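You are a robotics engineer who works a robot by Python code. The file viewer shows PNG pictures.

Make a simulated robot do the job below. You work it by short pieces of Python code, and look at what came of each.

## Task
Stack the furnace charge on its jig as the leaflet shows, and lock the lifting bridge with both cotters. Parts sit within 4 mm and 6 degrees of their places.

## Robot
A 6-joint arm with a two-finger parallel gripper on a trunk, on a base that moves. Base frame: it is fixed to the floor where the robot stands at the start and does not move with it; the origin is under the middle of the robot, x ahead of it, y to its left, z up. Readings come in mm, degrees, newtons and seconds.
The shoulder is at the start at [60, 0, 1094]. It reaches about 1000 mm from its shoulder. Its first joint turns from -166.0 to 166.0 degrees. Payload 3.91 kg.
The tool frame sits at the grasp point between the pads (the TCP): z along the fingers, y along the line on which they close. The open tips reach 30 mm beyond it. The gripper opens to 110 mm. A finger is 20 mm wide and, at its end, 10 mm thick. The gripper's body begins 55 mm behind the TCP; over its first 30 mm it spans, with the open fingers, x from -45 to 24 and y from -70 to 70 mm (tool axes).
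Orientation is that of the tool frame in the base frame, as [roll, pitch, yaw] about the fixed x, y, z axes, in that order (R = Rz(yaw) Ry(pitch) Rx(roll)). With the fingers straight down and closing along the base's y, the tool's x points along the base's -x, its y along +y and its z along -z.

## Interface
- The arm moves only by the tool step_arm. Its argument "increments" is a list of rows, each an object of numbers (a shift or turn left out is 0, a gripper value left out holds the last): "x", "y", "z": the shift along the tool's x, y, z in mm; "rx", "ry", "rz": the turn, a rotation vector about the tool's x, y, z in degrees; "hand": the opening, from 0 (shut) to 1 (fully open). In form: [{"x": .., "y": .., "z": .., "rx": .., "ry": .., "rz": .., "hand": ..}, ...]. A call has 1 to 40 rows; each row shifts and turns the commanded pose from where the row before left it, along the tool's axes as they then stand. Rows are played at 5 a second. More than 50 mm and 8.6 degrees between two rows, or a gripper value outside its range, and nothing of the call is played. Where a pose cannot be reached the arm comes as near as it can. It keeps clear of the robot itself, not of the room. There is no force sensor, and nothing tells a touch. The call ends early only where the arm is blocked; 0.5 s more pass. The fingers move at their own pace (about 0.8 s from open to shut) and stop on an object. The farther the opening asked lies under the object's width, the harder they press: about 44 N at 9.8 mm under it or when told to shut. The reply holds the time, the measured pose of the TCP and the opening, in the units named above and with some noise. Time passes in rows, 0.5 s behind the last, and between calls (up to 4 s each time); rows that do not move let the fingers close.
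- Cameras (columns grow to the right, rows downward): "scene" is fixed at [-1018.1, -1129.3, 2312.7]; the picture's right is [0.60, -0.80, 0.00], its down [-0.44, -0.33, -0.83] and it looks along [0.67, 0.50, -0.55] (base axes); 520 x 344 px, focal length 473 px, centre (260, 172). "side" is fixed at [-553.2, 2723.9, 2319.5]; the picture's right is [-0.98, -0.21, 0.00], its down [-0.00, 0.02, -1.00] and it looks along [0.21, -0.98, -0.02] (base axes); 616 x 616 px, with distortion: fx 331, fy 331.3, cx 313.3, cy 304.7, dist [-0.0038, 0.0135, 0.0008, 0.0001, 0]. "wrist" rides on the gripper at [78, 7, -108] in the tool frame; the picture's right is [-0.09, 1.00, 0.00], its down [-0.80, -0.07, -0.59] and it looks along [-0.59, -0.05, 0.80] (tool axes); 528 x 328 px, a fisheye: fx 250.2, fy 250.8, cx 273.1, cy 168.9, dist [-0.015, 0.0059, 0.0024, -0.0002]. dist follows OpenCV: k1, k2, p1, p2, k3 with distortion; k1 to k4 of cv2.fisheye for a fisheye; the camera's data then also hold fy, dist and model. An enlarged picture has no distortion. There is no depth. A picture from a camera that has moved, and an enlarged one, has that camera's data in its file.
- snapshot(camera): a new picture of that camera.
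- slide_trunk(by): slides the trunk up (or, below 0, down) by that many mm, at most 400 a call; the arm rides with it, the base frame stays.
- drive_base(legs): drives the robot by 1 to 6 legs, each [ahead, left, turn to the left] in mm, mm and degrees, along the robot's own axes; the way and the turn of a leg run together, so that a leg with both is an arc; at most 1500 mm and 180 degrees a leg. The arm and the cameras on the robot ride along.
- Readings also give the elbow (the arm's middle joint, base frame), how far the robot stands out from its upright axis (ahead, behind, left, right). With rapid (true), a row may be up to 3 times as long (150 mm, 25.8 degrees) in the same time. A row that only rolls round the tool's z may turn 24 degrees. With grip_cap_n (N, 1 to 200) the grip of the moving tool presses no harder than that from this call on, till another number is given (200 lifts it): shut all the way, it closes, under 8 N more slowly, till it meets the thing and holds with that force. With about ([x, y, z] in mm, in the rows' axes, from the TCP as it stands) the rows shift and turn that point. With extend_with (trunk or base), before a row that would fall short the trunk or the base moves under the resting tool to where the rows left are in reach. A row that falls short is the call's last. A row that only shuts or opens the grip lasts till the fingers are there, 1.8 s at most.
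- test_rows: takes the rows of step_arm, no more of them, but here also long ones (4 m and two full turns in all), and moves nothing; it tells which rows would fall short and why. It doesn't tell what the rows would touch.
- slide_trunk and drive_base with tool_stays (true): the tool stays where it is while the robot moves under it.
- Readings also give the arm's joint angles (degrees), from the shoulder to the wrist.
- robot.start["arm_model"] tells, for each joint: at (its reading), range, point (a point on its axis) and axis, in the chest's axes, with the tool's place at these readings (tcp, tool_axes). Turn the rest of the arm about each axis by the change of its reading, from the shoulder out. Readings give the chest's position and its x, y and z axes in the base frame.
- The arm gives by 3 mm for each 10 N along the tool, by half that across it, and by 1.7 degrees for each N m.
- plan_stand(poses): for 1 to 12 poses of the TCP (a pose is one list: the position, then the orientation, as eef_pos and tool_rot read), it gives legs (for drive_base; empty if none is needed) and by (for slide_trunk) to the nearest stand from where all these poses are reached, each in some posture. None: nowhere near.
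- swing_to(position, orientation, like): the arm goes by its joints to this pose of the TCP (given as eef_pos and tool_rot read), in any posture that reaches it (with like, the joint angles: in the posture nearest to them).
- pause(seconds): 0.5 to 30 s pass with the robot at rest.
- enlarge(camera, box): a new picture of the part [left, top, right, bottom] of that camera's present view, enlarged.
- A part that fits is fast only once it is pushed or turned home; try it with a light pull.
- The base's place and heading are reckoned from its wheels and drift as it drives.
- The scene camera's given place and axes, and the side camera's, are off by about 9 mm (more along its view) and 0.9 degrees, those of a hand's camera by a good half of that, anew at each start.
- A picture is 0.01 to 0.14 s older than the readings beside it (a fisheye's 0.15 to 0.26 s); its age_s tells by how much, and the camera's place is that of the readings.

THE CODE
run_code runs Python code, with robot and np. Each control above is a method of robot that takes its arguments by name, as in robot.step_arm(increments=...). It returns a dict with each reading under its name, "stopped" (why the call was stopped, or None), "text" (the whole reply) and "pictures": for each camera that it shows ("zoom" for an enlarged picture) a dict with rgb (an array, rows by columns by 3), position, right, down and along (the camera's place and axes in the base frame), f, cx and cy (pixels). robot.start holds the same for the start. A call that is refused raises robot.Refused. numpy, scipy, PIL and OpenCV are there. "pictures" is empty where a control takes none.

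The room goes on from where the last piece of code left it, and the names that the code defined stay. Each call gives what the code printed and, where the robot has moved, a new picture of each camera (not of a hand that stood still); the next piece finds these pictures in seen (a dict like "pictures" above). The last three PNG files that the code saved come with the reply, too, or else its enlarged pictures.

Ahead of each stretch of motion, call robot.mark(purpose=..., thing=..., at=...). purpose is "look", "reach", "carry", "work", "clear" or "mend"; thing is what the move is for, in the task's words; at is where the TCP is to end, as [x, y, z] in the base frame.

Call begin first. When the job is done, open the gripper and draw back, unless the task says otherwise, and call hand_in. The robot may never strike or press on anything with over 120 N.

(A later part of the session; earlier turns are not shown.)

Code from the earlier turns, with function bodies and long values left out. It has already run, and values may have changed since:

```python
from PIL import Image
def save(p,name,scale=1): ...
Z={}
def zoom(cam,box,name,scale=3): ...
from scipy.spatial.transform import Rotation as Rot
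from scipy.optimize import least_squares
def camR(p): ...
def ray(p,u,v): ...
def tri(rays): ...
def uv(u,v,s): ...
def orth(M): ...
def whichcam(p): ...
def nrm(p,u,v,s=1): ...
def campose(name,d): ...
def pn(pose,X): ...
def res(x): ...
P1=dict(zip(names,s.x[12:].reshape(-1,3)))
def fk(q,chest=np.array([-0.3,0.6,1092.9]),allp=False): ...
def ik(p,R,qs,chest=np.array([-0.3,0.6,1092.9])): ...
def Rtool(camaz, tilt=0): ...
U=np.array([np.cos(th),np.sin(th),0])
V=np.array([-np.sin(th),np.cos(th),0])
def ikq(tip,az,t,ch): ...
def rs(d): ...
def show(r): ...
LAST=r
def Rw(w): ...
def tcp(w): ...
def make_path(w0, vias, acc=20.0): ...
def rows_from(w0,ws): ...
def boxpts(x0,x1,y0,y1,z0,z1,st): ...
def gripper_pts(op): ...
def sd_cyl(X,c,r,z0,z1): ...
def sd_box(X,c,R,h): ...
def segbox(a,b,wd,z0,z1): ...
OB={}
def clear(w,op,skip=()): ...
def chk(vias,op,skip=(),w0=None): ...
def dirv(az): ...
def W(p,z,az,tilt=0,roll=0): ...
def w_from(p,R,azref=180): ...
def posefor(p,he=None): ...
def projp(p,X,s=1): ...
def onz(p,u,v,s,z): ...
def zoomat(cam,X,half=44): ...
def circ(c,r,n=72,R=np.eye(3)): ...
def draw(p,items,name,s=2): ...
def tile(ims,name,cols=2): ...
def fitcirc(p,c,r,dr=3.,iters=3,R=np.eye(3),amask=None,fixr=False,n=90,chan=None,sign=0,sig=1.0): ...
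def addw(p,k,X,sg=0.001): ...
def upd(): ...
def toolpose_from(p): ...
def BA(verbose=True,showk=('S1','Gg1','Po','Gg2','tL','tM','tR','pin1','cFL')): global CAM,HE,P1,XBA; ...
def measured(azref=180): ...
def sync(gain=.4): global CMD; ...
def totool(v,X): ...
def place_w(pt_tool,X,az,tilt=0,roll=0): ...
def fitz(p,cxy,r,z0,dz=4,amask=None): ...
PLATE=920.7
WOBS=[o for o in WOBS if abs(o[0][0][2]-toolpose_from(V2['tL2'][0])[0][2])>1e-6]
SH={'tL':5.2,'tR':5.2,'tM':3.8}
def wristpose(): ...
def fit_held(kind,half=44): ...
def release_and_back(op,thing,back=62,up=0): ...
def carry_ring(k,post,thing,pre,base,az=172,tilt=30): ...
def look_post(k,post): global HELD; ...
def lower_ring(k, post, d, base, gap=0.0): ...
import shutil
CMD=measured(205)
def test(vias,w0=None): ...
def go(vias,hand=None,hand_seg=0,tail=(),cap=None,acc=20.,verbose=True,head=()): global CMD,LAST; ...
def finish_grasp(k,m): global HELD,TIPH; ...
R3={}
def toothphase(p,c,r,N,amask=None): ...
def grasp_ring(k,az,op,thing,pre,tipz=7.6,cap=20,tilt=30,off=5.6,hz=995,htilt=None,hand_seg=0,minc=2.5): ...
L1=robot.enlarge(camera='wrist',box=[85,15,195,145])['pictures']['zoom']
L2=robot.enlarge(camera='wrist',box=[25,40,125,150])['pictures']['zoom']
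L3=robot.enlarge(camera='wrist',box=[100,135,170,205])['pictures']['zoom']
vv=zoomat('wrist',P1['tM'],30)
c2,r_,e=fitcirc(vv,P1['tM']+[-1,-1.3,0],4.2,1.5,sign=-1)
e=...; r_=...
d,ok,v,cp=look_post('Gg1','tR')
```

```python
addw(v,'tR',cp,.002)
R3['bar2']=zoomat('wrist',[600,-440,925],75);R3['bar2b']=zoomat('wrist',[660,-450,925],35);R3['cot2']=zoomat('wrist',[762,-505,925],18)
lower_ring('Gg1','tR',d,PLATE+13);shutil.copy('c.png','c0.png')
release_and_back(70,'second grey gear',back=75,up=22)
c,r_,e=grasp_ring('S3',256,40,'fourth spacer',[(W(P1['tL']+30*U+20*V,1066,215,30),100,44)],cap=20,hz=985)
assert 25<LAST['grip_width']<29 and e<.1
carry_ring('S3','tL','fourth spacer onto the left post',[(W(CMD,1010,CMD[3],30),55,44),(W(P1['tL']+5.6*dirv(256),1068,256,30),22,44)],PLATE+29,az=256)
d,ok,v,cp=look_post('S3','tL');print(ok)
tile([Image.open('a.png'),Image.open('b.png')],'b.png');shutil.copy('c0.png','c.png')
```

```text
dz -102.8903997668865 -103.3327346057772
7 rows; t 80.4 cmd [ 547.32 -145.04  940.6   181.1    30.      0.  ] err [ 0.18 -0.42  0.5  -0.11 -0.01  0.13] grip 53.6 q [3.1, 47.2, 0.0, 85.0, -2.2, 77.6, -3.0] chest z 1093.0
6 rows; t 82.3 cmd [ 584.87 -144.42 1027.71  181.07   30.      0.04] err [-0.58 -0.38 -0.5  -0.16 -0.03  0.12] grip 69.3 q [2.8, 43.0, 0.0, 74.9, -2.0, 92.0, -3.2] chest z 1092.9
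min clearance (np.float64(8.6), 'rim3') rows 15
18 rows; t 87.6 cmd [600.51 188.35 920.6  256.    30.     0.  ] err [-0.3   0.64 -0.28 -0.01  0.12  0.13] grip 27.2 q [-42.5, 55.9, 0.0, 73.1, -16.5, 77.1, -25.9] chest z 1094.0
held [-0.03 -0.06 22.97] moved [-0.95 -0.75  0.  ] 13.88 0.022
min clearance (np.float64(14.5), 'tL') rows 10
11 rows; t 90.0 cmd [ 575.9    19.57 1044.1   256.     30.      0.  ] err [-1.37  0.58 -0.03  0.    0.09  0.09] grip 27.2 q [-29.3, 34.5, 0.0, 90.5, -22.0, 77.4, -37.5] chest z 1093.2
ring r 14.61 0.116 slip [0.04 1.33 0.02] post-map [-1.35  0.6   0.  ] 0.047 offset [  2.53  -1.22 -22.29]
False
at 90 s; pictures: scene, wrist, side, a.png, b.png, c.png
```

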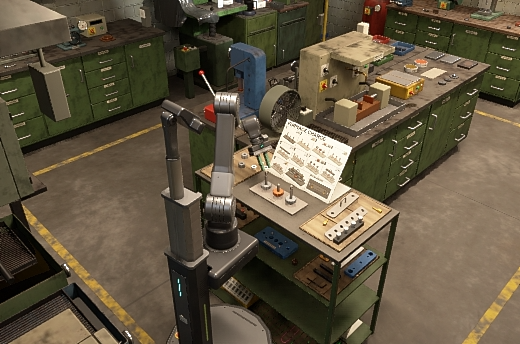

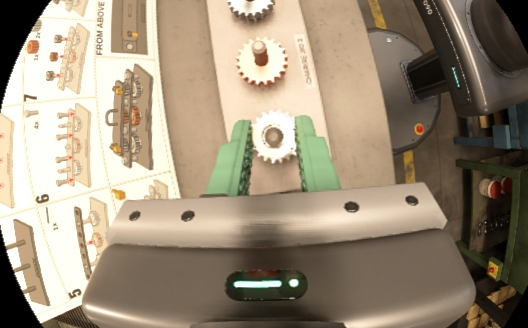

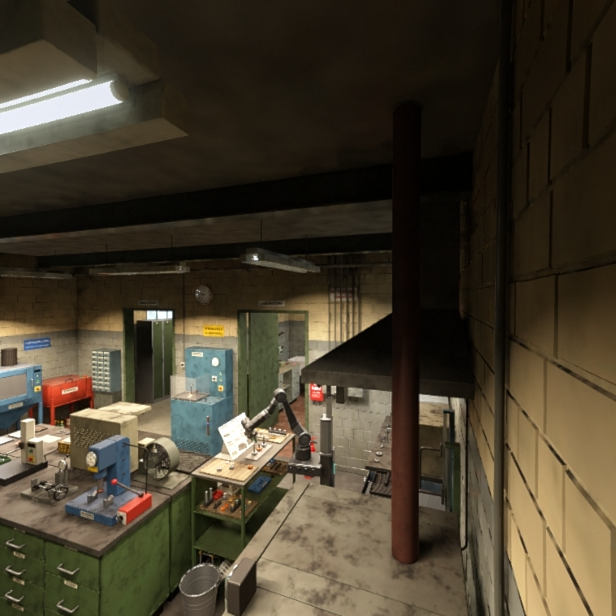

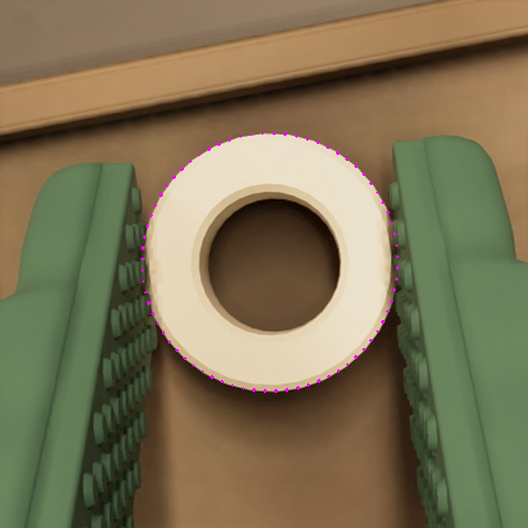

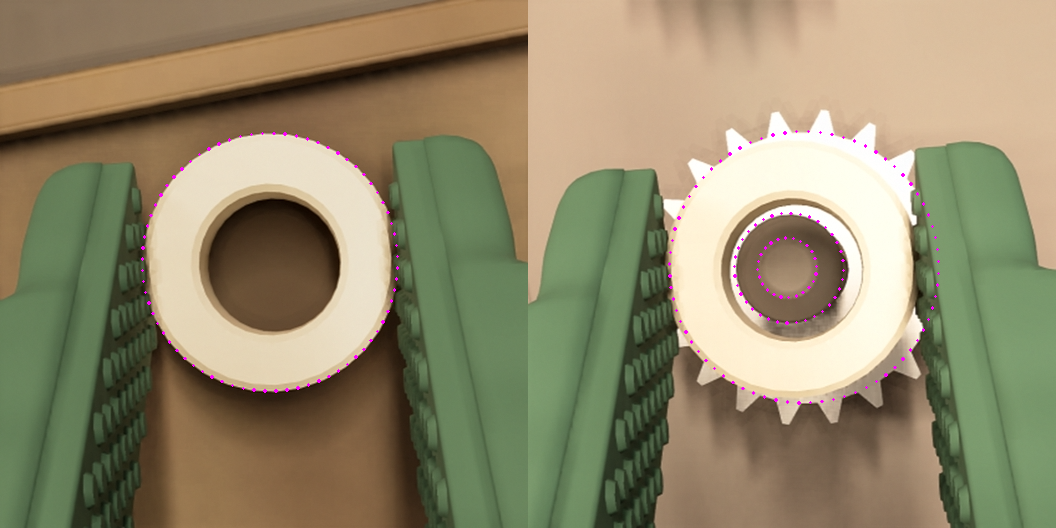

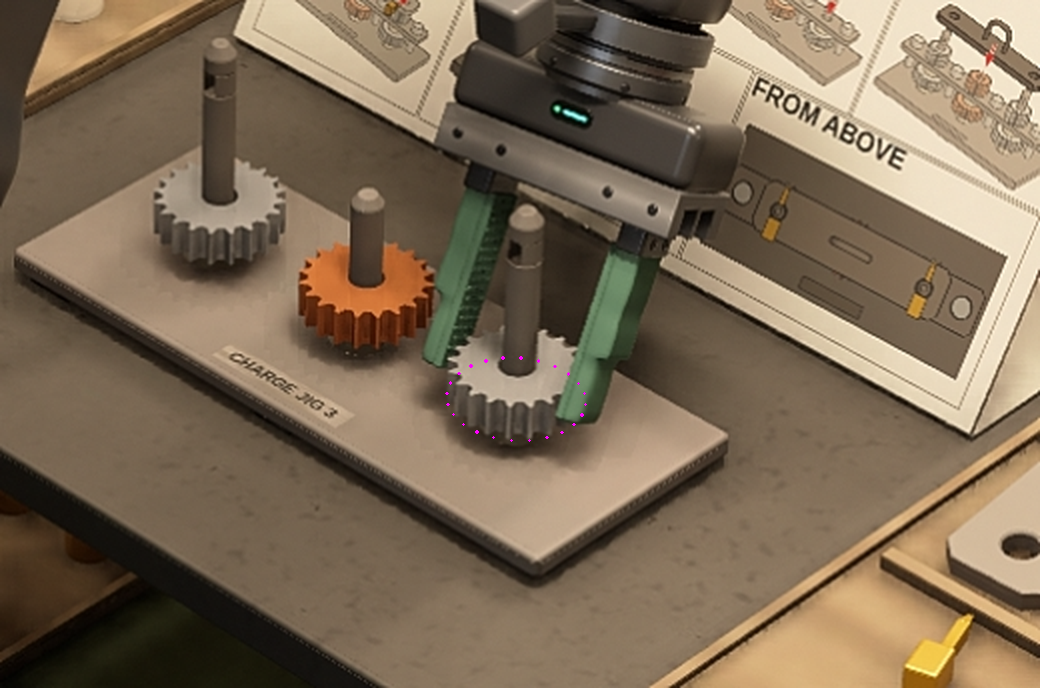

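```python
HELD=np.array([-0.03,-0.06,22.97])
def look_post(k,post):
    global HELD
    tp,R=wristpose();X=tp+R@HELD;v=zoomat('wrist',X,44)
    if k[0]=='S': ci,ri,e=fitcirc(v,X+[0,0,.5],8.45,.45,sign=1,iters=1);ci=ci-[0,0,.5]
    else: ci,ri,e=fitcirc(v,X,7.7,1.5,sign=0)
    best=None
    for dx in(-1.5,0,1.5):
        for dy in(-1.5,0,1.5):
            c1,r1,e1=fitcirc(v,P1[post]+[dx,dy,0],4.2 if post=='tM' else 3.65,1.0,sign=-1,fixr=True,n=60)
            if best is None or e1<best[2]: best=(c1,r1,e1)
    cp=best[0];d=cp-ci;slip=totool(v,ci)-HELD
    print('ring r',round(ri,2),round(e,3),'slip',slip,'post-map',cp-P1[post],round(best[2],3),'offset',d)
    draw(v,[circ(ci,ri),circ(cp,best[1],24),circ(cp-[0,0,SH[post]],6.95,36)],'b.png',1)
    return d,(e<.1 and best[2]<.12 and np.linalg.norm(d[:2])<4 and np.linalg.norm(slip)<.6),v,cp
d,ok,v,cp=look_post('S3','tL');assert ok
addw(v,'tL',cp,.002)
lower_ring('S3','tL',d,PLATE+29);shutil.copy('c.png','c0.png')
release_and_back(40,'fourth spacer',back=62)
c,r_,e=grasp_ring('S6',238,40,'fifth spacer',[(W(P1['tL']+110*V+60*U,1010,250,30),70,44)],cap=20,hz=980)
assert 25<LAST['grip_width']<29 and e<.1
carry_ring('S6','tM','fifth spacer onto the middle post',[(W(CMD,985,CMD[3],30),45,44),(W(P1['tL']+100*V+30*U,1062,215,28),80,44),(W(P1['tM']+5.6*dirv(178),1066,178,30),34,44)],PLATE+29,az=178)
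d,ok,v,cp=look_post('S6','tM');print(ok)
tile([Image.open('a.png'),Image.open('b.png')],'b.png');shutil.copy('c0.png','c.png')
```

```text
ring r 8.52 0.019 slip [ 0.01 -0.02  0.01] post-map [-1.36  0.68  0.  ] 0.059 offset [  1.2   -0.85 -22.29]
dz -86.75799440508035 -87.05805220771822
6 rows; t 91.6 cmd [577.1   18.72 957.19 256.    30.     0.  ] err [-1.02 -0.63  0.43 -0.1   0.04  0.16] grip 27.2 q [-28.9, 42.9, 0.0, 94.3, -23.8, 66.1, -32.8] chest z 1093.3
5 rows; t 93.4 cmd [ 584.26   48.64 1011.    255.97   30.01    0.05] err [-1.08  0.28 -0.29  0.03  0.05  0.07] grip 39.7 q [-31.7, 39.4, 0.0, 88.5, -21.3, 75.4, -34.6] chest z 1093.2
min clearance (np.float64(6.5), 'S5') rows 10
13 rows; t 97.4 cmd [751.4  184.03 920.6  238.    30.     0.  ] err [ 1.26 -0.16 -0.76  0.28  0.08 -0.44] grip 26.8 q [-31.5, 74.4, 0.0, 31.2, -12.9, 101.5, -26.1] chest z 1093.4
held [-2.42  0.03 21.47] moved [1.84 0.34 0.  ] 13.8 0.022
min clearance (np.float64(14.0), 'tM') rows 14
15 rows; t 101.2 cmd [ 559.03  -60.32 1010.32  178.     30.      0.  ] err [ 0.77  0.4   0.11  0.17 -0.11 -0.24] grip 26.9 q [-5.5, 40.8, 0.0, 81.3, 3.9, 87.6, 6.3] chest z 1093.9
ring r 8.47 0.016 slip [-0.   -0.03 -0.  ] post-map [ 0.59 -1.26  0.  ] 0.029 offset [ -0.2   -1.39 -22.95]
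True
at 101 s; pictures: scene, wrist, side, a.png, b.png, c.png
```

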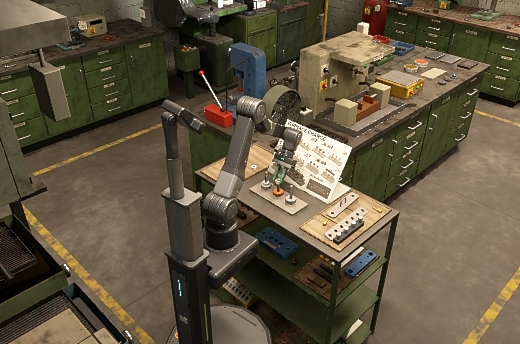

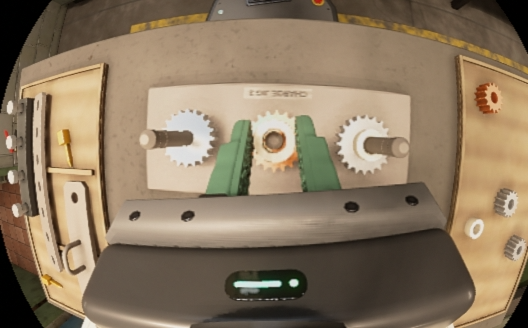

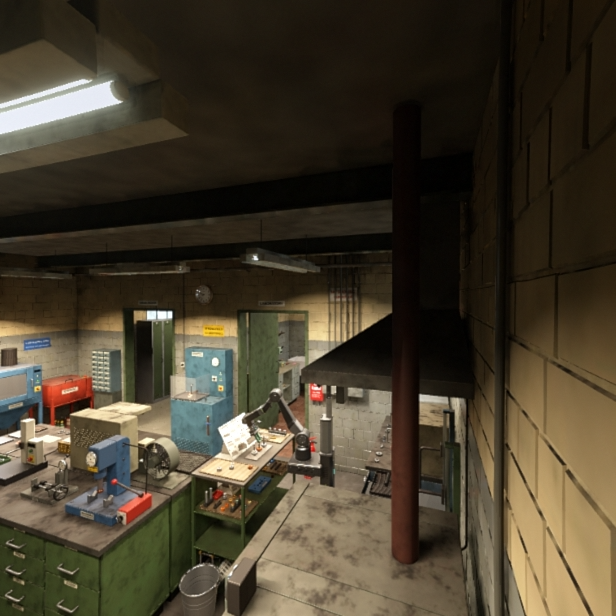

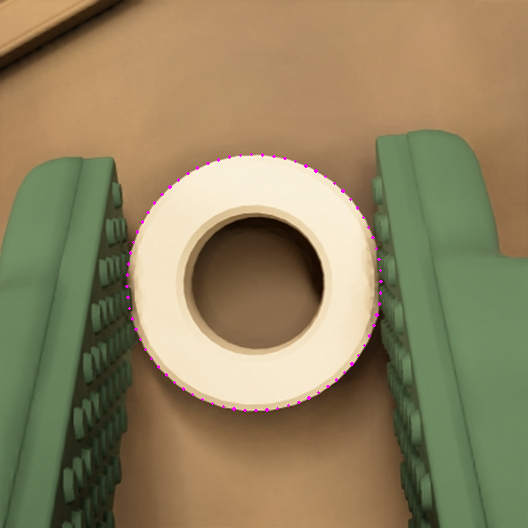

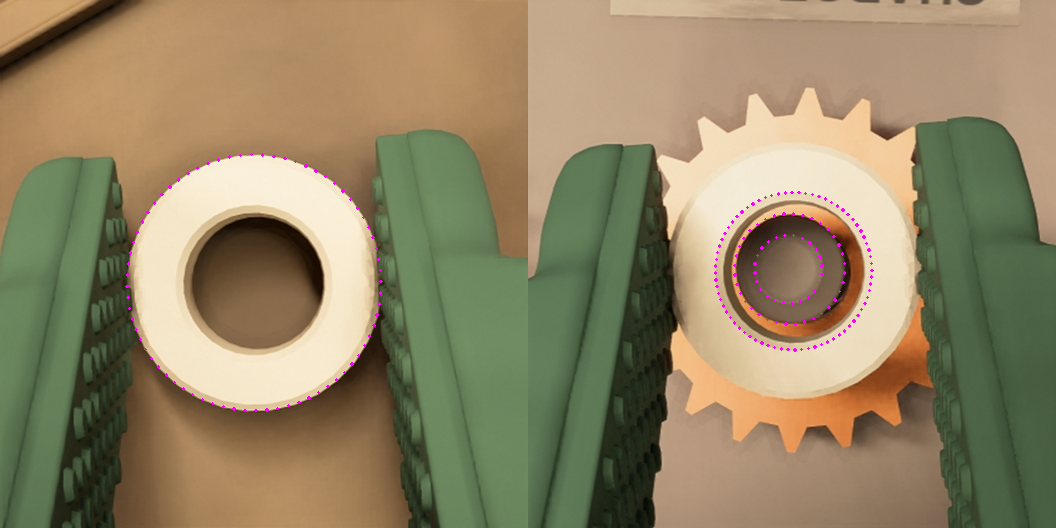

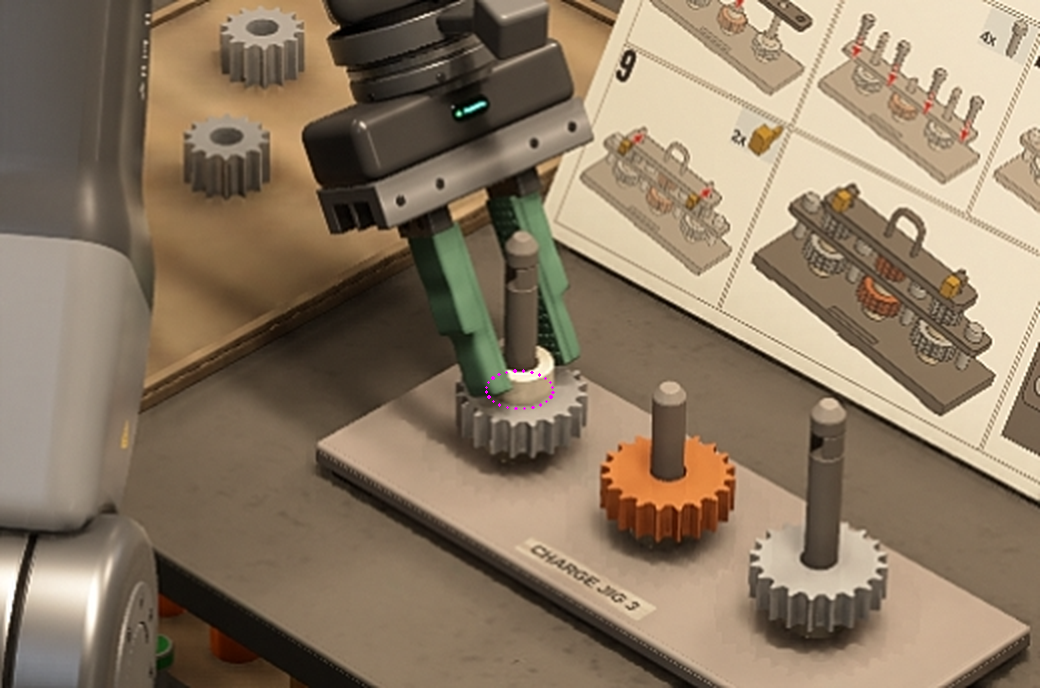

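```python
addw(v,'tM',cp,.002)
R3['br']=zoomat('wrist',[690,-353,930],50)
lower_ring('S6','tM',d,PLATE+29);shutil.copy('c.png','c0.png')
release_and_back(40,'fifth spacer',back=70,up=8)
c,r_,e=grasp_ring('S5',208,40,'sixth spacer',[(W(P1['tL']+48*U+10*V,1035,186,30),70,44)],cap=20,hz=980)
assert 25<LAST['grip_width']<29 and e<.1
carry_ring('S5','tR','sixth spacer onto the right post',[(W(CMD,985,CMD[3],30),45,44),(W(P1['tL']+80*V+10*U,1066,195,29),80,44),(W(P1['tR']+5.6*dirv(178),1066,178,30),22,44)],PLATE+29,az=178)
d,ok,v,cp=look_post('S5','tR');print(ok)
tile([Image.open('a.png'),Image.open('b.png')],'b.png');shutil.copy('c0.png','c.png')
```

```text
dz -53.74173369993298 -53.82813852377524
5 rows; t 102.5 cmd [558.83 -61.71 956.53 178.    30.     0.  ] err [-0.11 -0.98  1.82  0.06  0.03 -0.14] grip 26.8 q [-5.3, 45.6, 0.0, 83.0, 3.7, 81.1, 5.6] chest z 1094.2
5 rows; t 104.3 cmd [ 593.78  -63.26 1025.69  178.02   30.01   -0.04] err [-0.33  0.7  -1.68  0.15  0.16 -0.12] grip 40.1 q [-4.9, 43.3, 0.0, 73.7, 3.5, 92.8, 6.1] chest z 1093.9
min clearance (np.float64(8.9), 'rim3') rows 12
15 rows; t 109.2 cmd [696.4  194.15 920.6  208.    30.     0.  ] err [ 0.62 -1.21 -0.19 -0.48 -0.02  0.34] grip 27.0 q [-30.0, 69.5, 0.0, 39.3, 0.9, 101.0, 2.3] chest z 1094.6
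held [-1.54 -0.04 22.31] moved [ 0.09 -1.33  0.  ] 13.93 0.018
min clearance (np.float64(14.4), 'tR') rows 14
15 rows; t 112.9 cmd [ 548.8  -143.79 1044.26  178.     30.      0.  ] err [ 1.67 -0.5   0.42  0.05 -0.13 -0.14] grip 27.0 q [3.7, 38.1, 0.0, 80.3, -0.8, 91.4, -1.5] chest z 1093.8
ring r 8.55 0.014 slip [ 0.01 -0.04  0.  ] post-map [ 0.82 -0.82  0.  ] 0.065 offset [ -1.02  -0.89 -23.71]
True
at 113 s; pictures: scene, wrist, side, a.png, b.png, c.png
```

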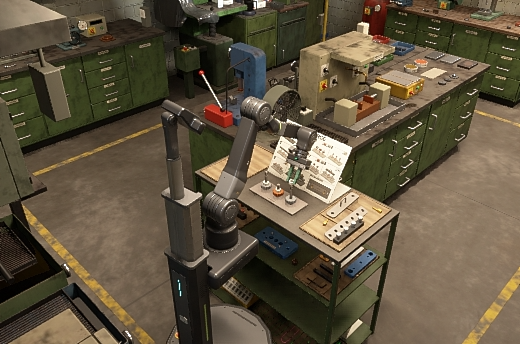

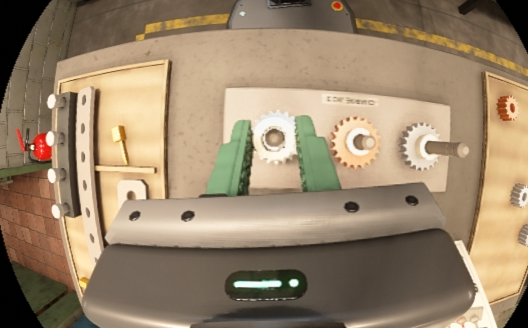

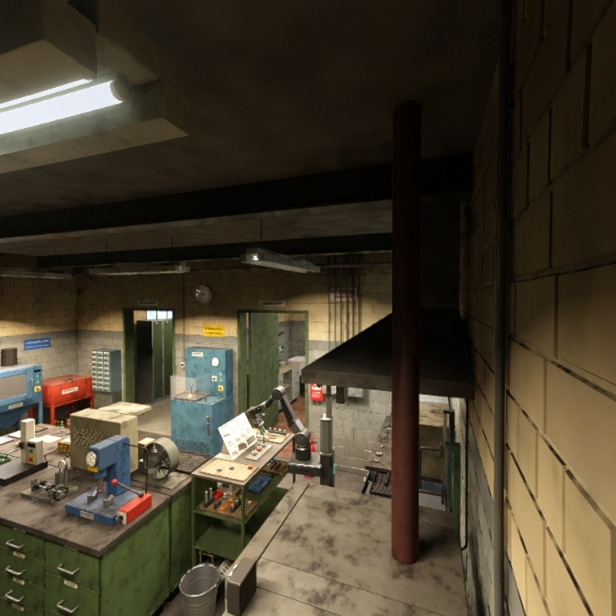

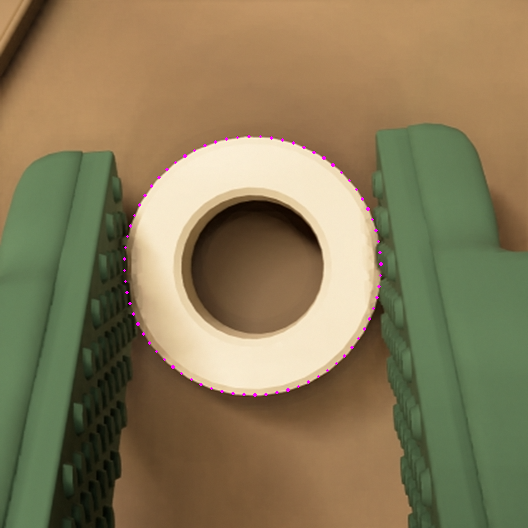

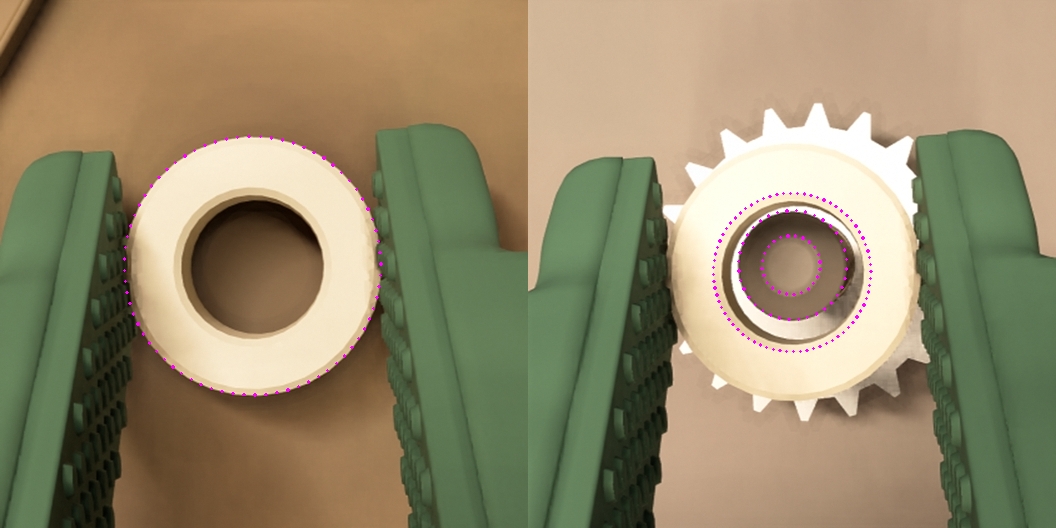

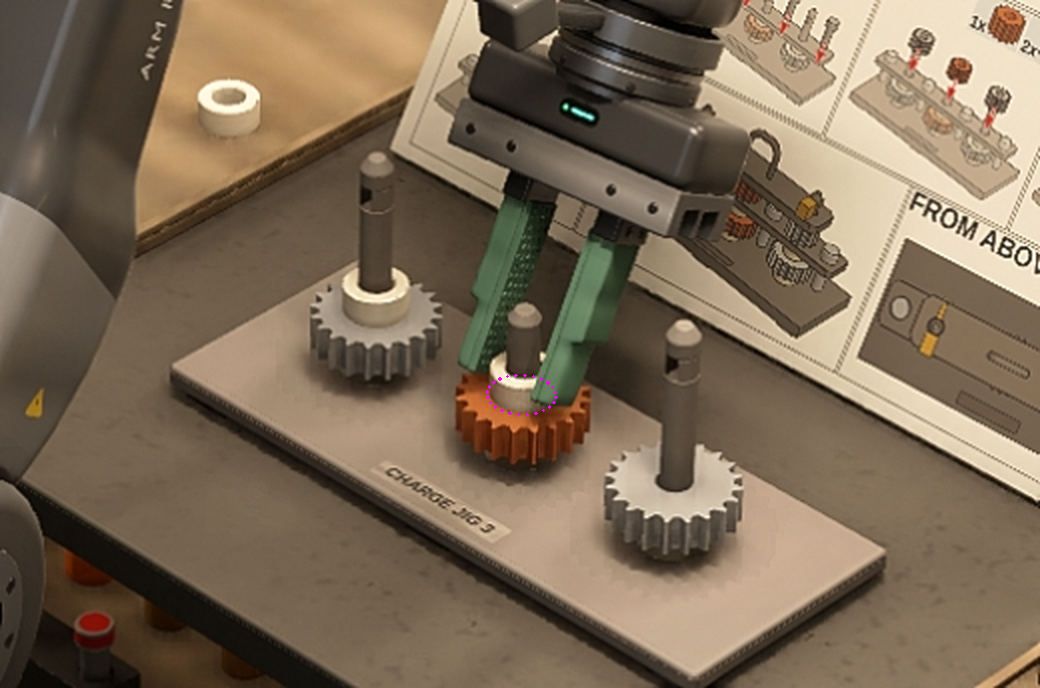

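```python
addw(v,'tR',cp,.002)
R3['bar3']=zoomat('wrist',[600,-440,925],70)
ims=[]
for k in ('pin1','pin2','pin3'):
    for nm in ('bar','bar2','bar3'):
        c2,r_,e=fitcirc(R3[nm],P1[k],10.3,3,sign=-1);print(k,nm,c2-P1[k],round(r_,2),round(e,3))
        if e<.15: addw(R3[nm],k,c2,.0015)
lower_ring('S5','tR',d,PLATE+29)
BA(showk=('tL','tM','tR','pin1','pin2','pin3','Po','Pg1','Pg2'))
draw(R3['bar2'],[circ(P1[k],10.3,24) for k in('pin1','pin2','pin3')],'a.png',3)
save(R3['bar2b'],'b.png',2)
```

```text
pin1 bar [0.58 3.27 0.  ] 9.93 0.121
pin1 bar2 [-0.08  3.8   0.  ] 10.99 0.442
pin1 bar3 [0.95 1.2  0.  ] 11.07 0.302
pin2 bar [0.94 3.17 0.  ] 9.93 0.117
pin2 bar2 [0.52 3.7  0.  ] 10.84 0.348
pin2 bar3 [1.45 1.44 0.  ] 10.95 0.22
pin3 bar [1.06 4.41 0.  ] 10.96 0.143
pin3 bar2 [0.45 3.03 0.  ] 10.95 0.299
pin3 bar3 [1.26 1.17 0.  ] 11.13 0.268
dz -88.16674917055684 -87.35272346602187
6 rows; t 114.4 cmd [ 547.78 -144.68  956.5   178.     30.      0.  ] err [ 0.92 -0.19  0.59  0.07 -0.15  0.21] grip 27.0 q [3.6, 45.6, 0.0, 84.1, -1.0, 80.1, -1.2] chest z 1093.9
cost 25.8 278 HE [-1.34 -0.91 -6.02  0.19 -0.1   0.34] sd [0.43 0.22 0.62 0.1  0.06 0.06] [ 0.64 -0.67 -1.7 ]
view noise [[0.7, 0.0, -0.0], [-0.5, -0.5, -0.4], [0.3, 0.2, 0.0], [-0.5, 0.7, 0.0], [-0.2, -1.0, 0.3], [0.8, 0.9, -0.0], [-0.6, -0.2, 0.0], [0.4, -0.2, 0.0], [0.9, -0.6, 0.0], [-0.5, 0.7, -0.0], [-0.6, 0.2, -0.0]]
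Po [529.59 223.18 934.19] [0.35 0.34 0.74]
Pg1 [675.53 261.33 934.19] [0.47 0.47 0.76]
Pg2 [760.06 308.33 934.18] [0.59 0.61 0.76]
tL [ 576.69   22.75 1026.25] [0.28 0.3  0.76]
tM [565.29 -60.95 992.48] [0.28 0.3  0.81]
tR [ 553.88 -144.64 1026.24] [0.33 0.36 0.77]
pin1 [ 615.06 -485.38  960.62] [0.74 0.88 1.  ]
pin2 [ 560.74 -478.06  960.66] [0.72 0.86 0.99]
pin3 [ 507.04 -469.83  960.6 ] [0.72 0.86 0.99]
at 114 s; pictures: scene, wrist, side, c.png, a.png, b.png
```

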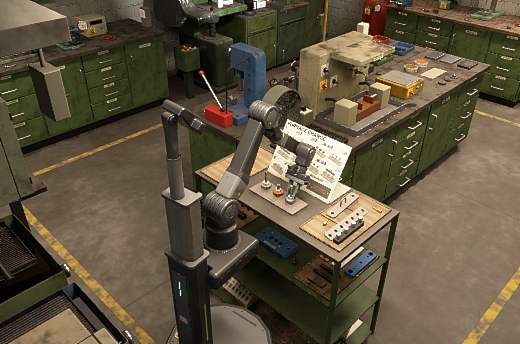

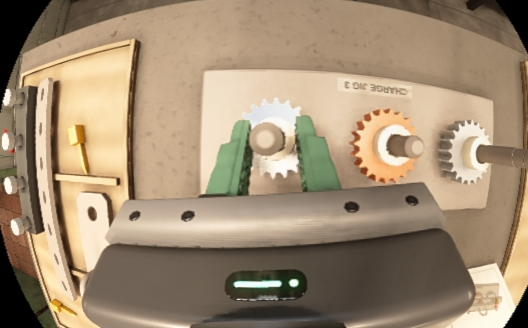

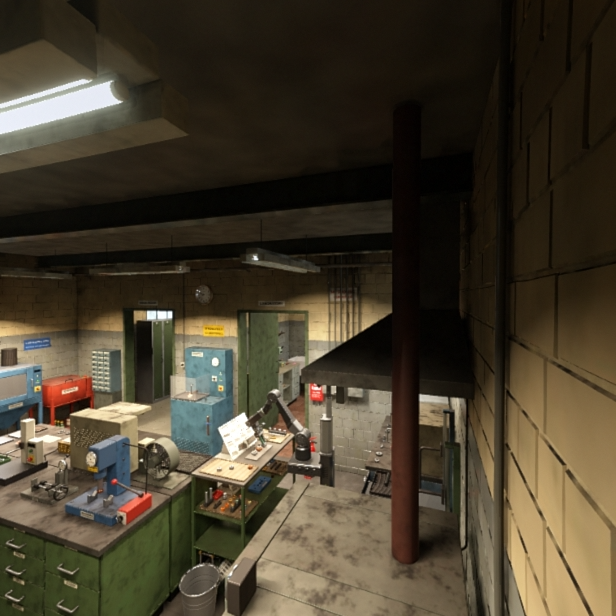

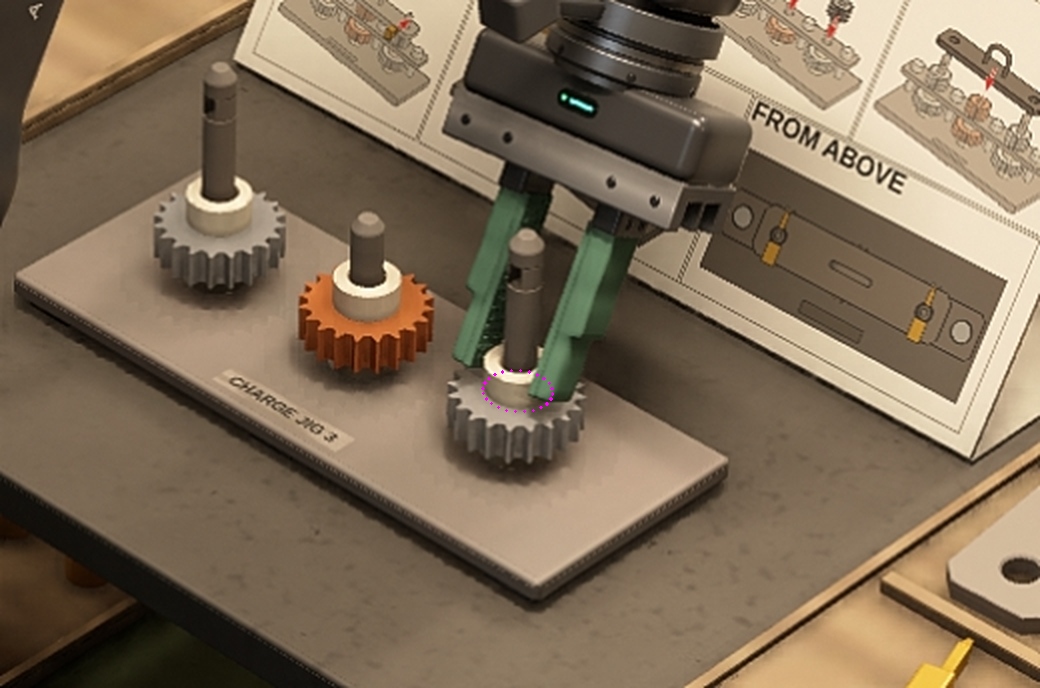

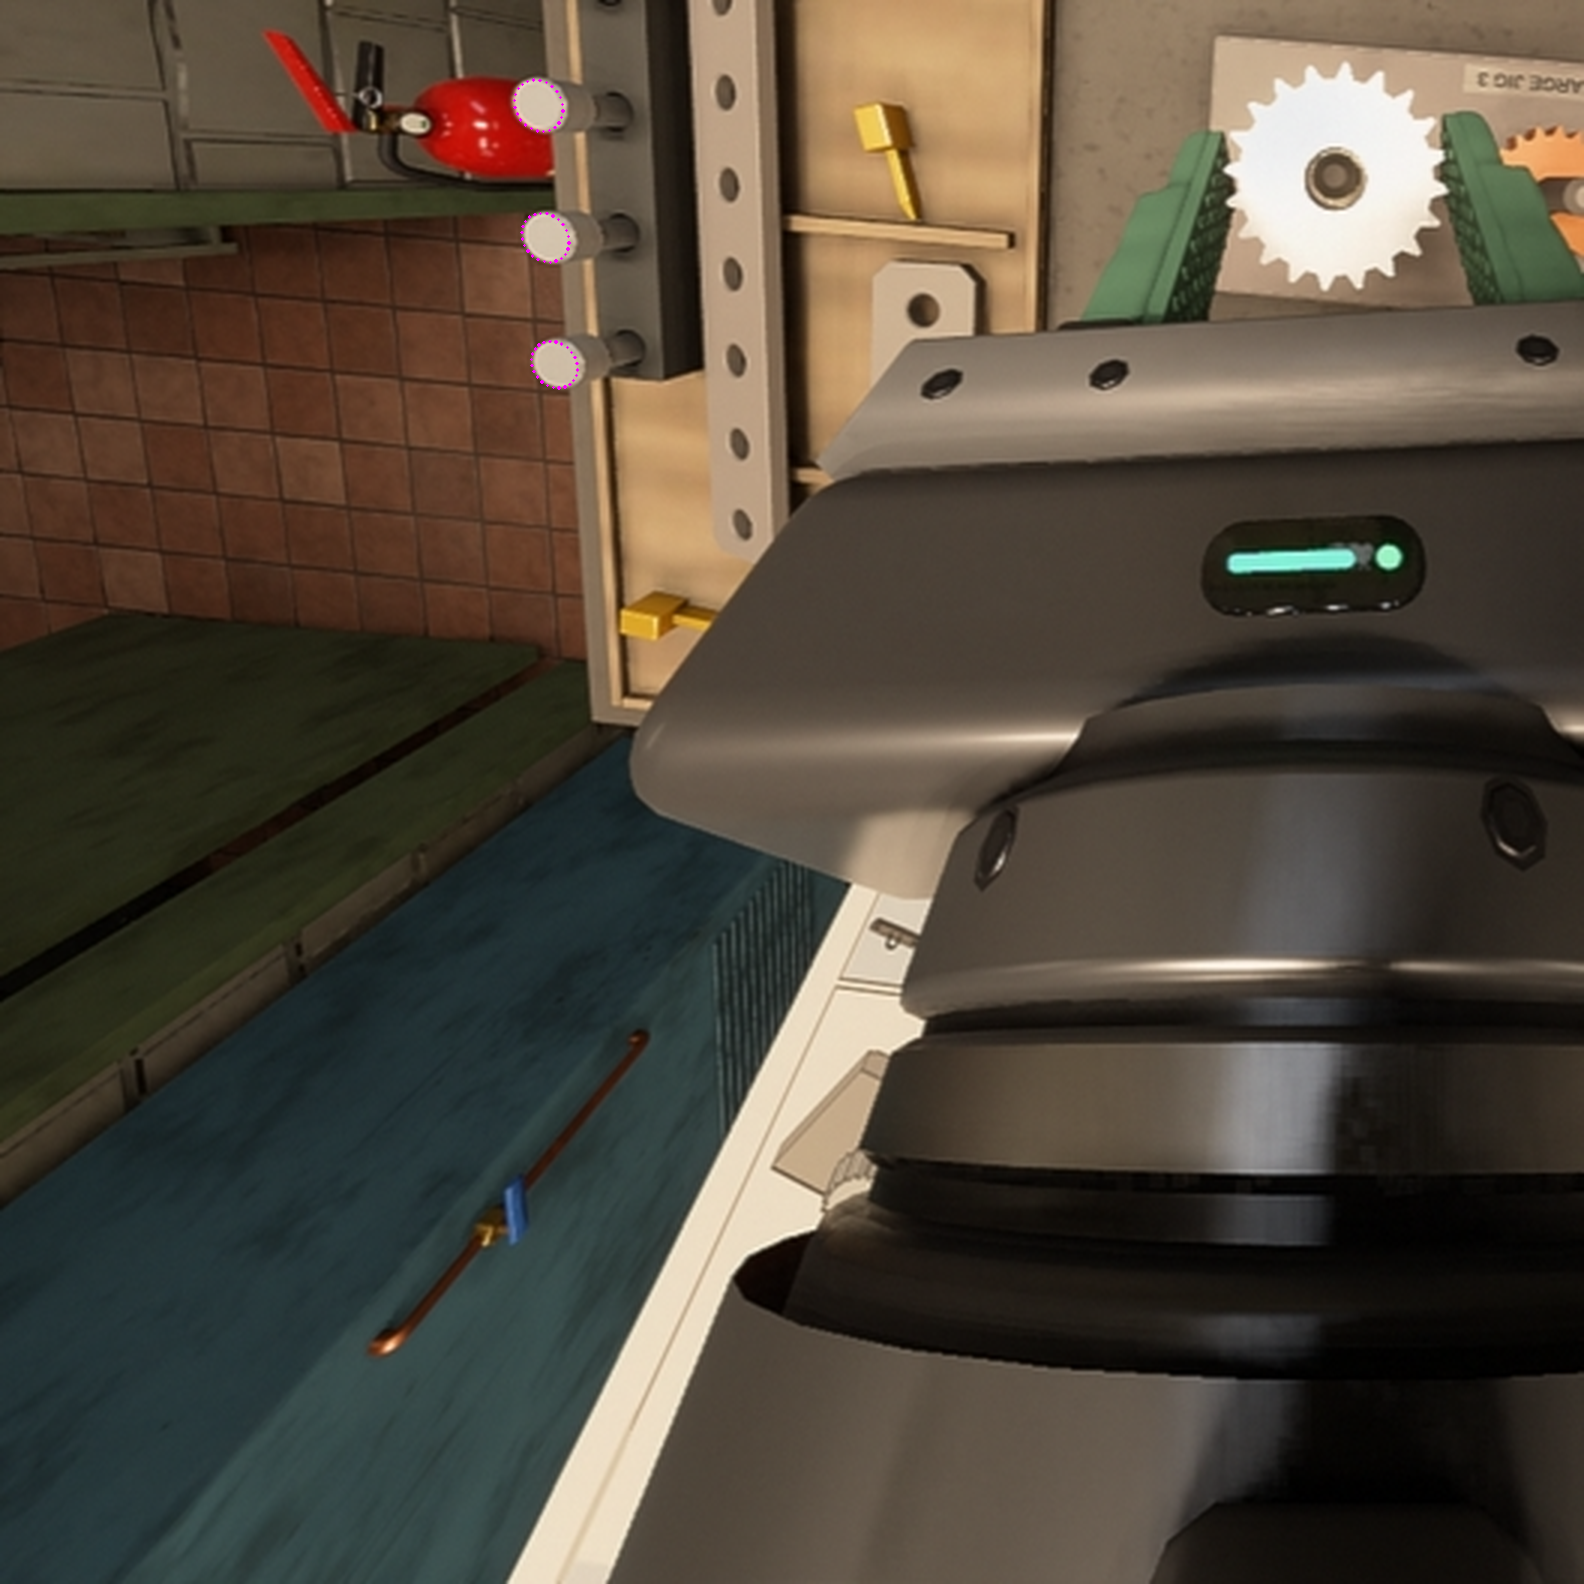

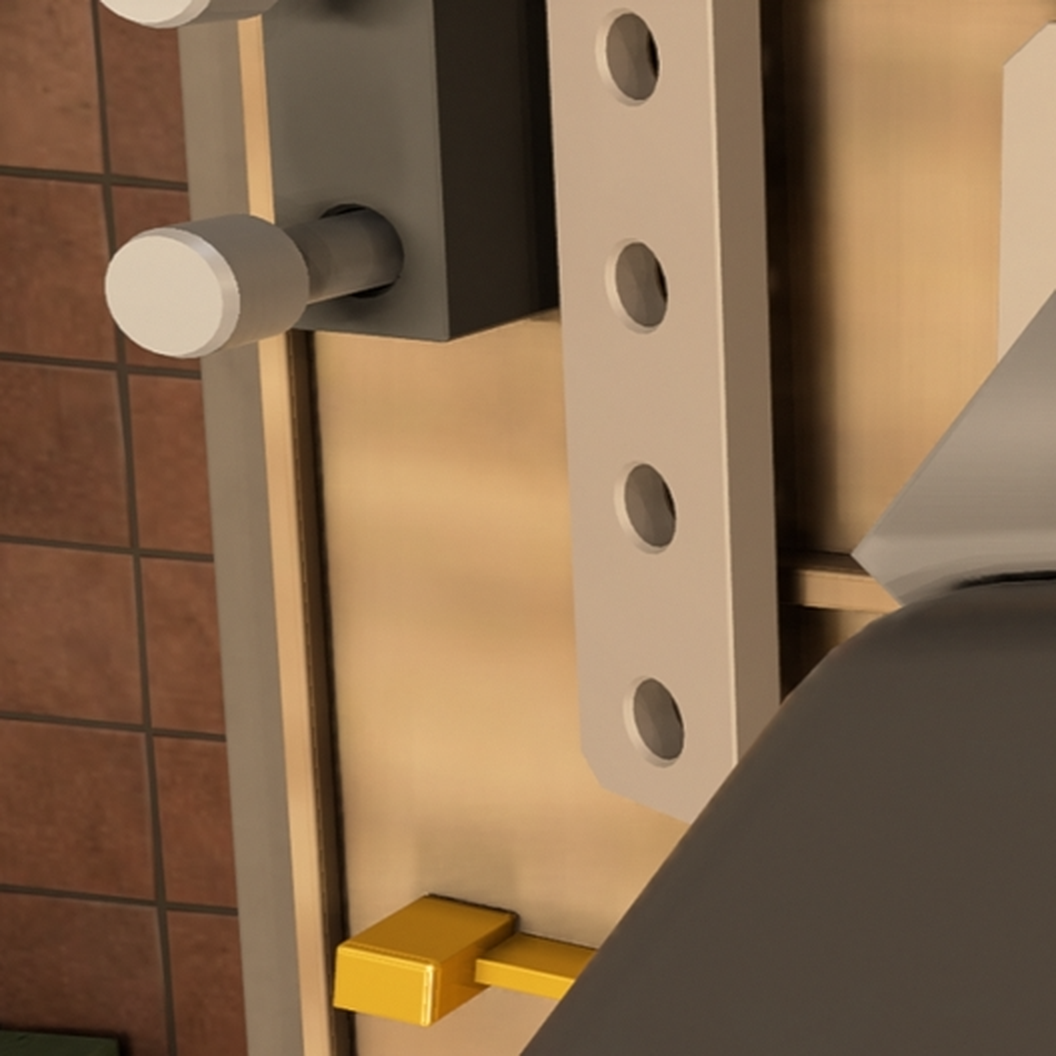

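```python
WOBS=[o for o in WOBS if o[1]!='pin3']
BA(False)
ob=[]
for i,q in enumerate([(412,664),(537,568),(660,472),(781,381),(899,290),(1014,203),(1128,118)]): ob.append((Z['sceneR'],3,q,('h',i-3)))
for i,q in enumerate([(638,143),(666,284),(693,422),(720,556),(747,686)]): ob.append((R3['bar'],2,q,('h',i-3)))
for i,q in enumerate([(628,57),(637,286),(645,507),(654,722)]): ob.append((R3['bar2b'],2,q,('h',i)))
# corners: (sx, sy, kind, top/bottom) kind 0: on the long edge, 1: on the end
for q,c in [((290,622),(-1,1,0,0)),((415,767),(-1,-1,1,0)),((1080,29),(1,1,0,0)),((1114,32),(1,1,1,0)),((1236,130),(1,-1,1,0)),((1241,158),(1,-1,0,0))]: ob.append((Z['sceneR'],3,q,('c',)+c))
for q,c in [((586,108),(-1,-1,0,0)),((592,88),(-1,-1,1,0)),((664,72),(-1,1,1,0)),((684,92),(-1,1,0,0)),((710,89),(-1,1,0,1)),((692,73),(-1,1,1,1))]: ob.append((R3['bar'],2,q,('c',)+c))
for q,c in [((581,752),(1,-1,0,0)),((601,787),(1,-1,1,0))]: ob.append((R3['bar2b'],2,q,('c',)+c))
def barR(x): return Rot.from_euler('ZYX',x[3:6],degrees=True).as_matrix()
def barpt(x,t):
    pitch,hl,hw,ch,thk=x[6:11]
    l=np.array([t[1]*pitch,0,0]) if t[0]=='h' else np.array([t[1]*(hl-(ch if t[3]==0 else 0)),t[2]*(hw-(ch if t[3]==1 else 0)),-thk*t[4]])
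    return x[:3]+barR(x)@l
def rb(x):
    r=[]
    for p,s_,q,t in ob:
        X=barpt(x,t);sh=x[11:14] if p is R3['bar'] else (x[14:17] if p is R3['bar2b'] else 0);o=posefor(p)[0]
        r.append((projp(p,X+sh,s_)-q)/s_/p['f']*np.linalg.norm(X-o)/.4)
    return np.r_[np.concatenate(r),x[11:17]/.7]
sb=least_squares(rb,np.r_[585,-436,926,-7.4,0,15,42.25,146,24,6,8,np.zeros(6)],loss='soft_l1');BAR=sb.x;print(BAR,sb.cost,np.abs(sb.fun).max())
Rb=barR(BAR);bu=Rb[:,0];bv=np.cross([0,0,1],bu);bv/=np.linalg.norm(bv)
def tri2(lst):
    rays=[]
    for p,s_,q in lst:
        o,R=posefor(p);d=R.T@np.r_[nrm(p,*q,s_),1];rays.append((o,d/np.linalg.norm(d)))
    return tri(rays)
def inbar(X): X=np.asarray(X);return np.array([(X-BAR[:3])@bu,(X-BAR[:3])@bv,X[2]])
bn,e=tri2([(Z['sceneR'],3,(481,738)),(R3['bar'],2,(513,95))]);print('block near +y top',bn,e,inbar(bn))
zt=bn[2]
for nm,p,s_,q in [('near -y',Z['sceneR'],3,(597,808)),('far -y',Z['sceneR'],3,(1164,370)),('far +y',R3['bar'],2,(645,735)),('far +y',R3['bar2b'],2,(447,340))]: print(nm,inbar(onz(p,*q,s_,zt)))
for sy in(-1,1):
    for b in(0,1): print('bar edge',sy,b,inbar(BAR[:3]+Rb@[0,sy*BAR[8],-b*BAR[10]]))
for k in('pin1','pin2','pin3'): print(k,inbar(P1[k]))
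for nm,q in [('batten1 end',(222,190)),('batten1 under bar',(575,400)),('batten2',(790,55)),('batten2 under bar',(920,140))]: print(nm,inbar(onz(Z['sceneR'],*q,3,919)))
for q in [(527,264),(1010,-1)]: pass
print('bridge edge',inbar(onz(Z['sceneR'],516,268,3,924)),inbar(onz(Z['sceneR'],825,3,3,924)))
```

```text
[ 584.52 -437.25  926.34   -7.41   -0.18   16.19   42.38  145.17   22.53    5.61    7.2    -0.8     0.9    -0.45   -0.75    0.05   -0.96] 26.229747630388285 5.004989819940901
block near +y top [ 439.64 -446.41  932.66] [np.float64(0.9874530309626298), np.float64(0.9874530309627774)] [-142.46  -27.76  932.66]
near -y [-141.81  -57.01  932.66]
far -y [ 53.23 -58.58 932.66]
far +y [ 52.67 -28.46 932.66]
far +y [ 52.1  -28.58 932.66]
bar edge -1 0 [ -0.   -21.64 920.05]
bar edge -1 1 [  0.   -19.63 913.14]
bar edge 1 0 [  0.    21.64 932.62]
bar edge 1 1 [ -0.    23.64 925.71]
pin1 [ 36.67 -43.64 960.82]
pin2 [-18.12 -43.36 960.85]
pin3 [-72.38 -42.8  960.88]
batten1 end [-24.29 128.91 919.  ]
batten1 under bar [-27.82  31.87 919.  ]
batten2 [102.23  70.39 919.  ]
batten2 under bar [ 97.37  32.38 919.  ]
bridge edge [ -6.25  64.13 924.  ] [117.47  72.59 924.  ]
at 114 s; pictures: none, as the robot has not moved
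```

```python
def barw(u,v_,z): return np.r_[(BAR[:3]+u*bu+v_*bv)[:2],z]
OB['block']=segbox(barw(-142.3,-43.2,0),barw(53,-43.2,0),30,910,932.8)
P1['pin4']=P1['pin3']+(P1['pin3']-P1['pin1'])/2
PIN4=P1.pop('pin4')
for k in('pin1','pin2','pin3'): OB[k]=('cyl',P1[k],11,910,P1[k][2])
OB['pin4']=('cyl',PIN4,11,910,PIN4[2])
OB['bar']=('box',BAR[:3]-4*Rb[:,2],Rb,np.array([145,22.5,4]))
h1=onz(Z['right'],531,407,3,923.5);h2=onz(Z['right'],860,128,3,923.5);print(h1,h2)
vv=R3['br'];save(vv,'c.png',2)
OB['bridge']=segbox(h1-25*(h2-h1)/184,h2+25*(h2-h1)/184,52,910,926)
OB['handle']=segbox((h1+h2)/2-25*(h2-h1)/184,(h1+h2)/2+25*(h2-h1)/184,10,910,968)
OB['batten1']=segbox(barw(-28,2,0),barw(-24,130,0),6,910,919);OB['batten2']=segbox(barw(96,2,0),barw(104,130,0),6,910,919)
AZB=180+BAR[3]
release_and_back(40,'sixth spacer',back=70,up=8)
sync(.6)
g=barw(68,1.4,0)
vias=[(W(g-45*bu+40*bv,1030,AZB,8,-6),90,44),(W(g-7*bv,962,AZB,0,-10),0,30)]
chk(vias,57)
print(clear(W(g,920.2,AZB,0,-10),57,('bar',)))
robot.mark(purpose='reach',thing='bar, at its free end beyond the pin block',at=tcp(W(g,920.2,AZB,0,-10))[0].round().tolist())
m=go(vias,hand=57,tail=[{}])
def barmodel(x):
    R=barR(x);its=[circ(barpt(x,('h',i)),8.3,24,R) for i in range(-3,4)]
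    for sy in(-1,1): its.append(x[:3]+np.c_[np.linspace(-139,139,70),np.full(70,sy*x[8]),np.zeros(70)]@R.T)
    return its
def boxedges(o,n=30):
    _,c,R,h=o;t=np.linspace(-1,1,n);P=[np.c_[t,0*t+s_,0*t+1] for s_ in(-1,1)]+[np.c_[0*t+s_,t,0*t+1] for s_ in(-1,1)];return c+(np.vstack(P)*h)@R.T
vb=robot.enlarge(camera='wrist',box=[170,0,380,200])['pictures']['zoom'];draw(vb,barmodel(BAR)+[boxedges(OB['block']),circ(P1['pin1'],10,24),circ(P1['pin2'],10,24)],'a.png',2)
vs=zoomat('scene',barw(30,0,940),43);save(vs,'b.png',3)
```

```text
[ 606.48 -348.43  923.5 ] [ 790.67 -359.19  923.5 ]
5 rows; t 116.2 cmd [ 582.99 -145.87 1025.33  178.02   29.95    0.06] err [-0.03  0.32 -0.52 -0.01  0.01  0.08] grip 39.6 q [3.6, 43.1, 0.0, 75.0, -1.0, 91.8, -1.4] chest z 1093.8
min clearance (np.float64(7.0), 'pin1') rows 11
(np.float64(5.0), 'block')
12 rows; t 119.4 cmd [ 651.23 -451.57  962.    172.59    0.    -10.  ] err [-0.03 -0.41 -0.72 -0.05 -0.04 -0.19] grip 57.0 q [36.3, 57.6, 0.0, 51.0, 9.1, 76.4, -31.3] chest z 1093.6
at 119 s; pictures: scene, wrist, side, c.png, a.png, b.png
```

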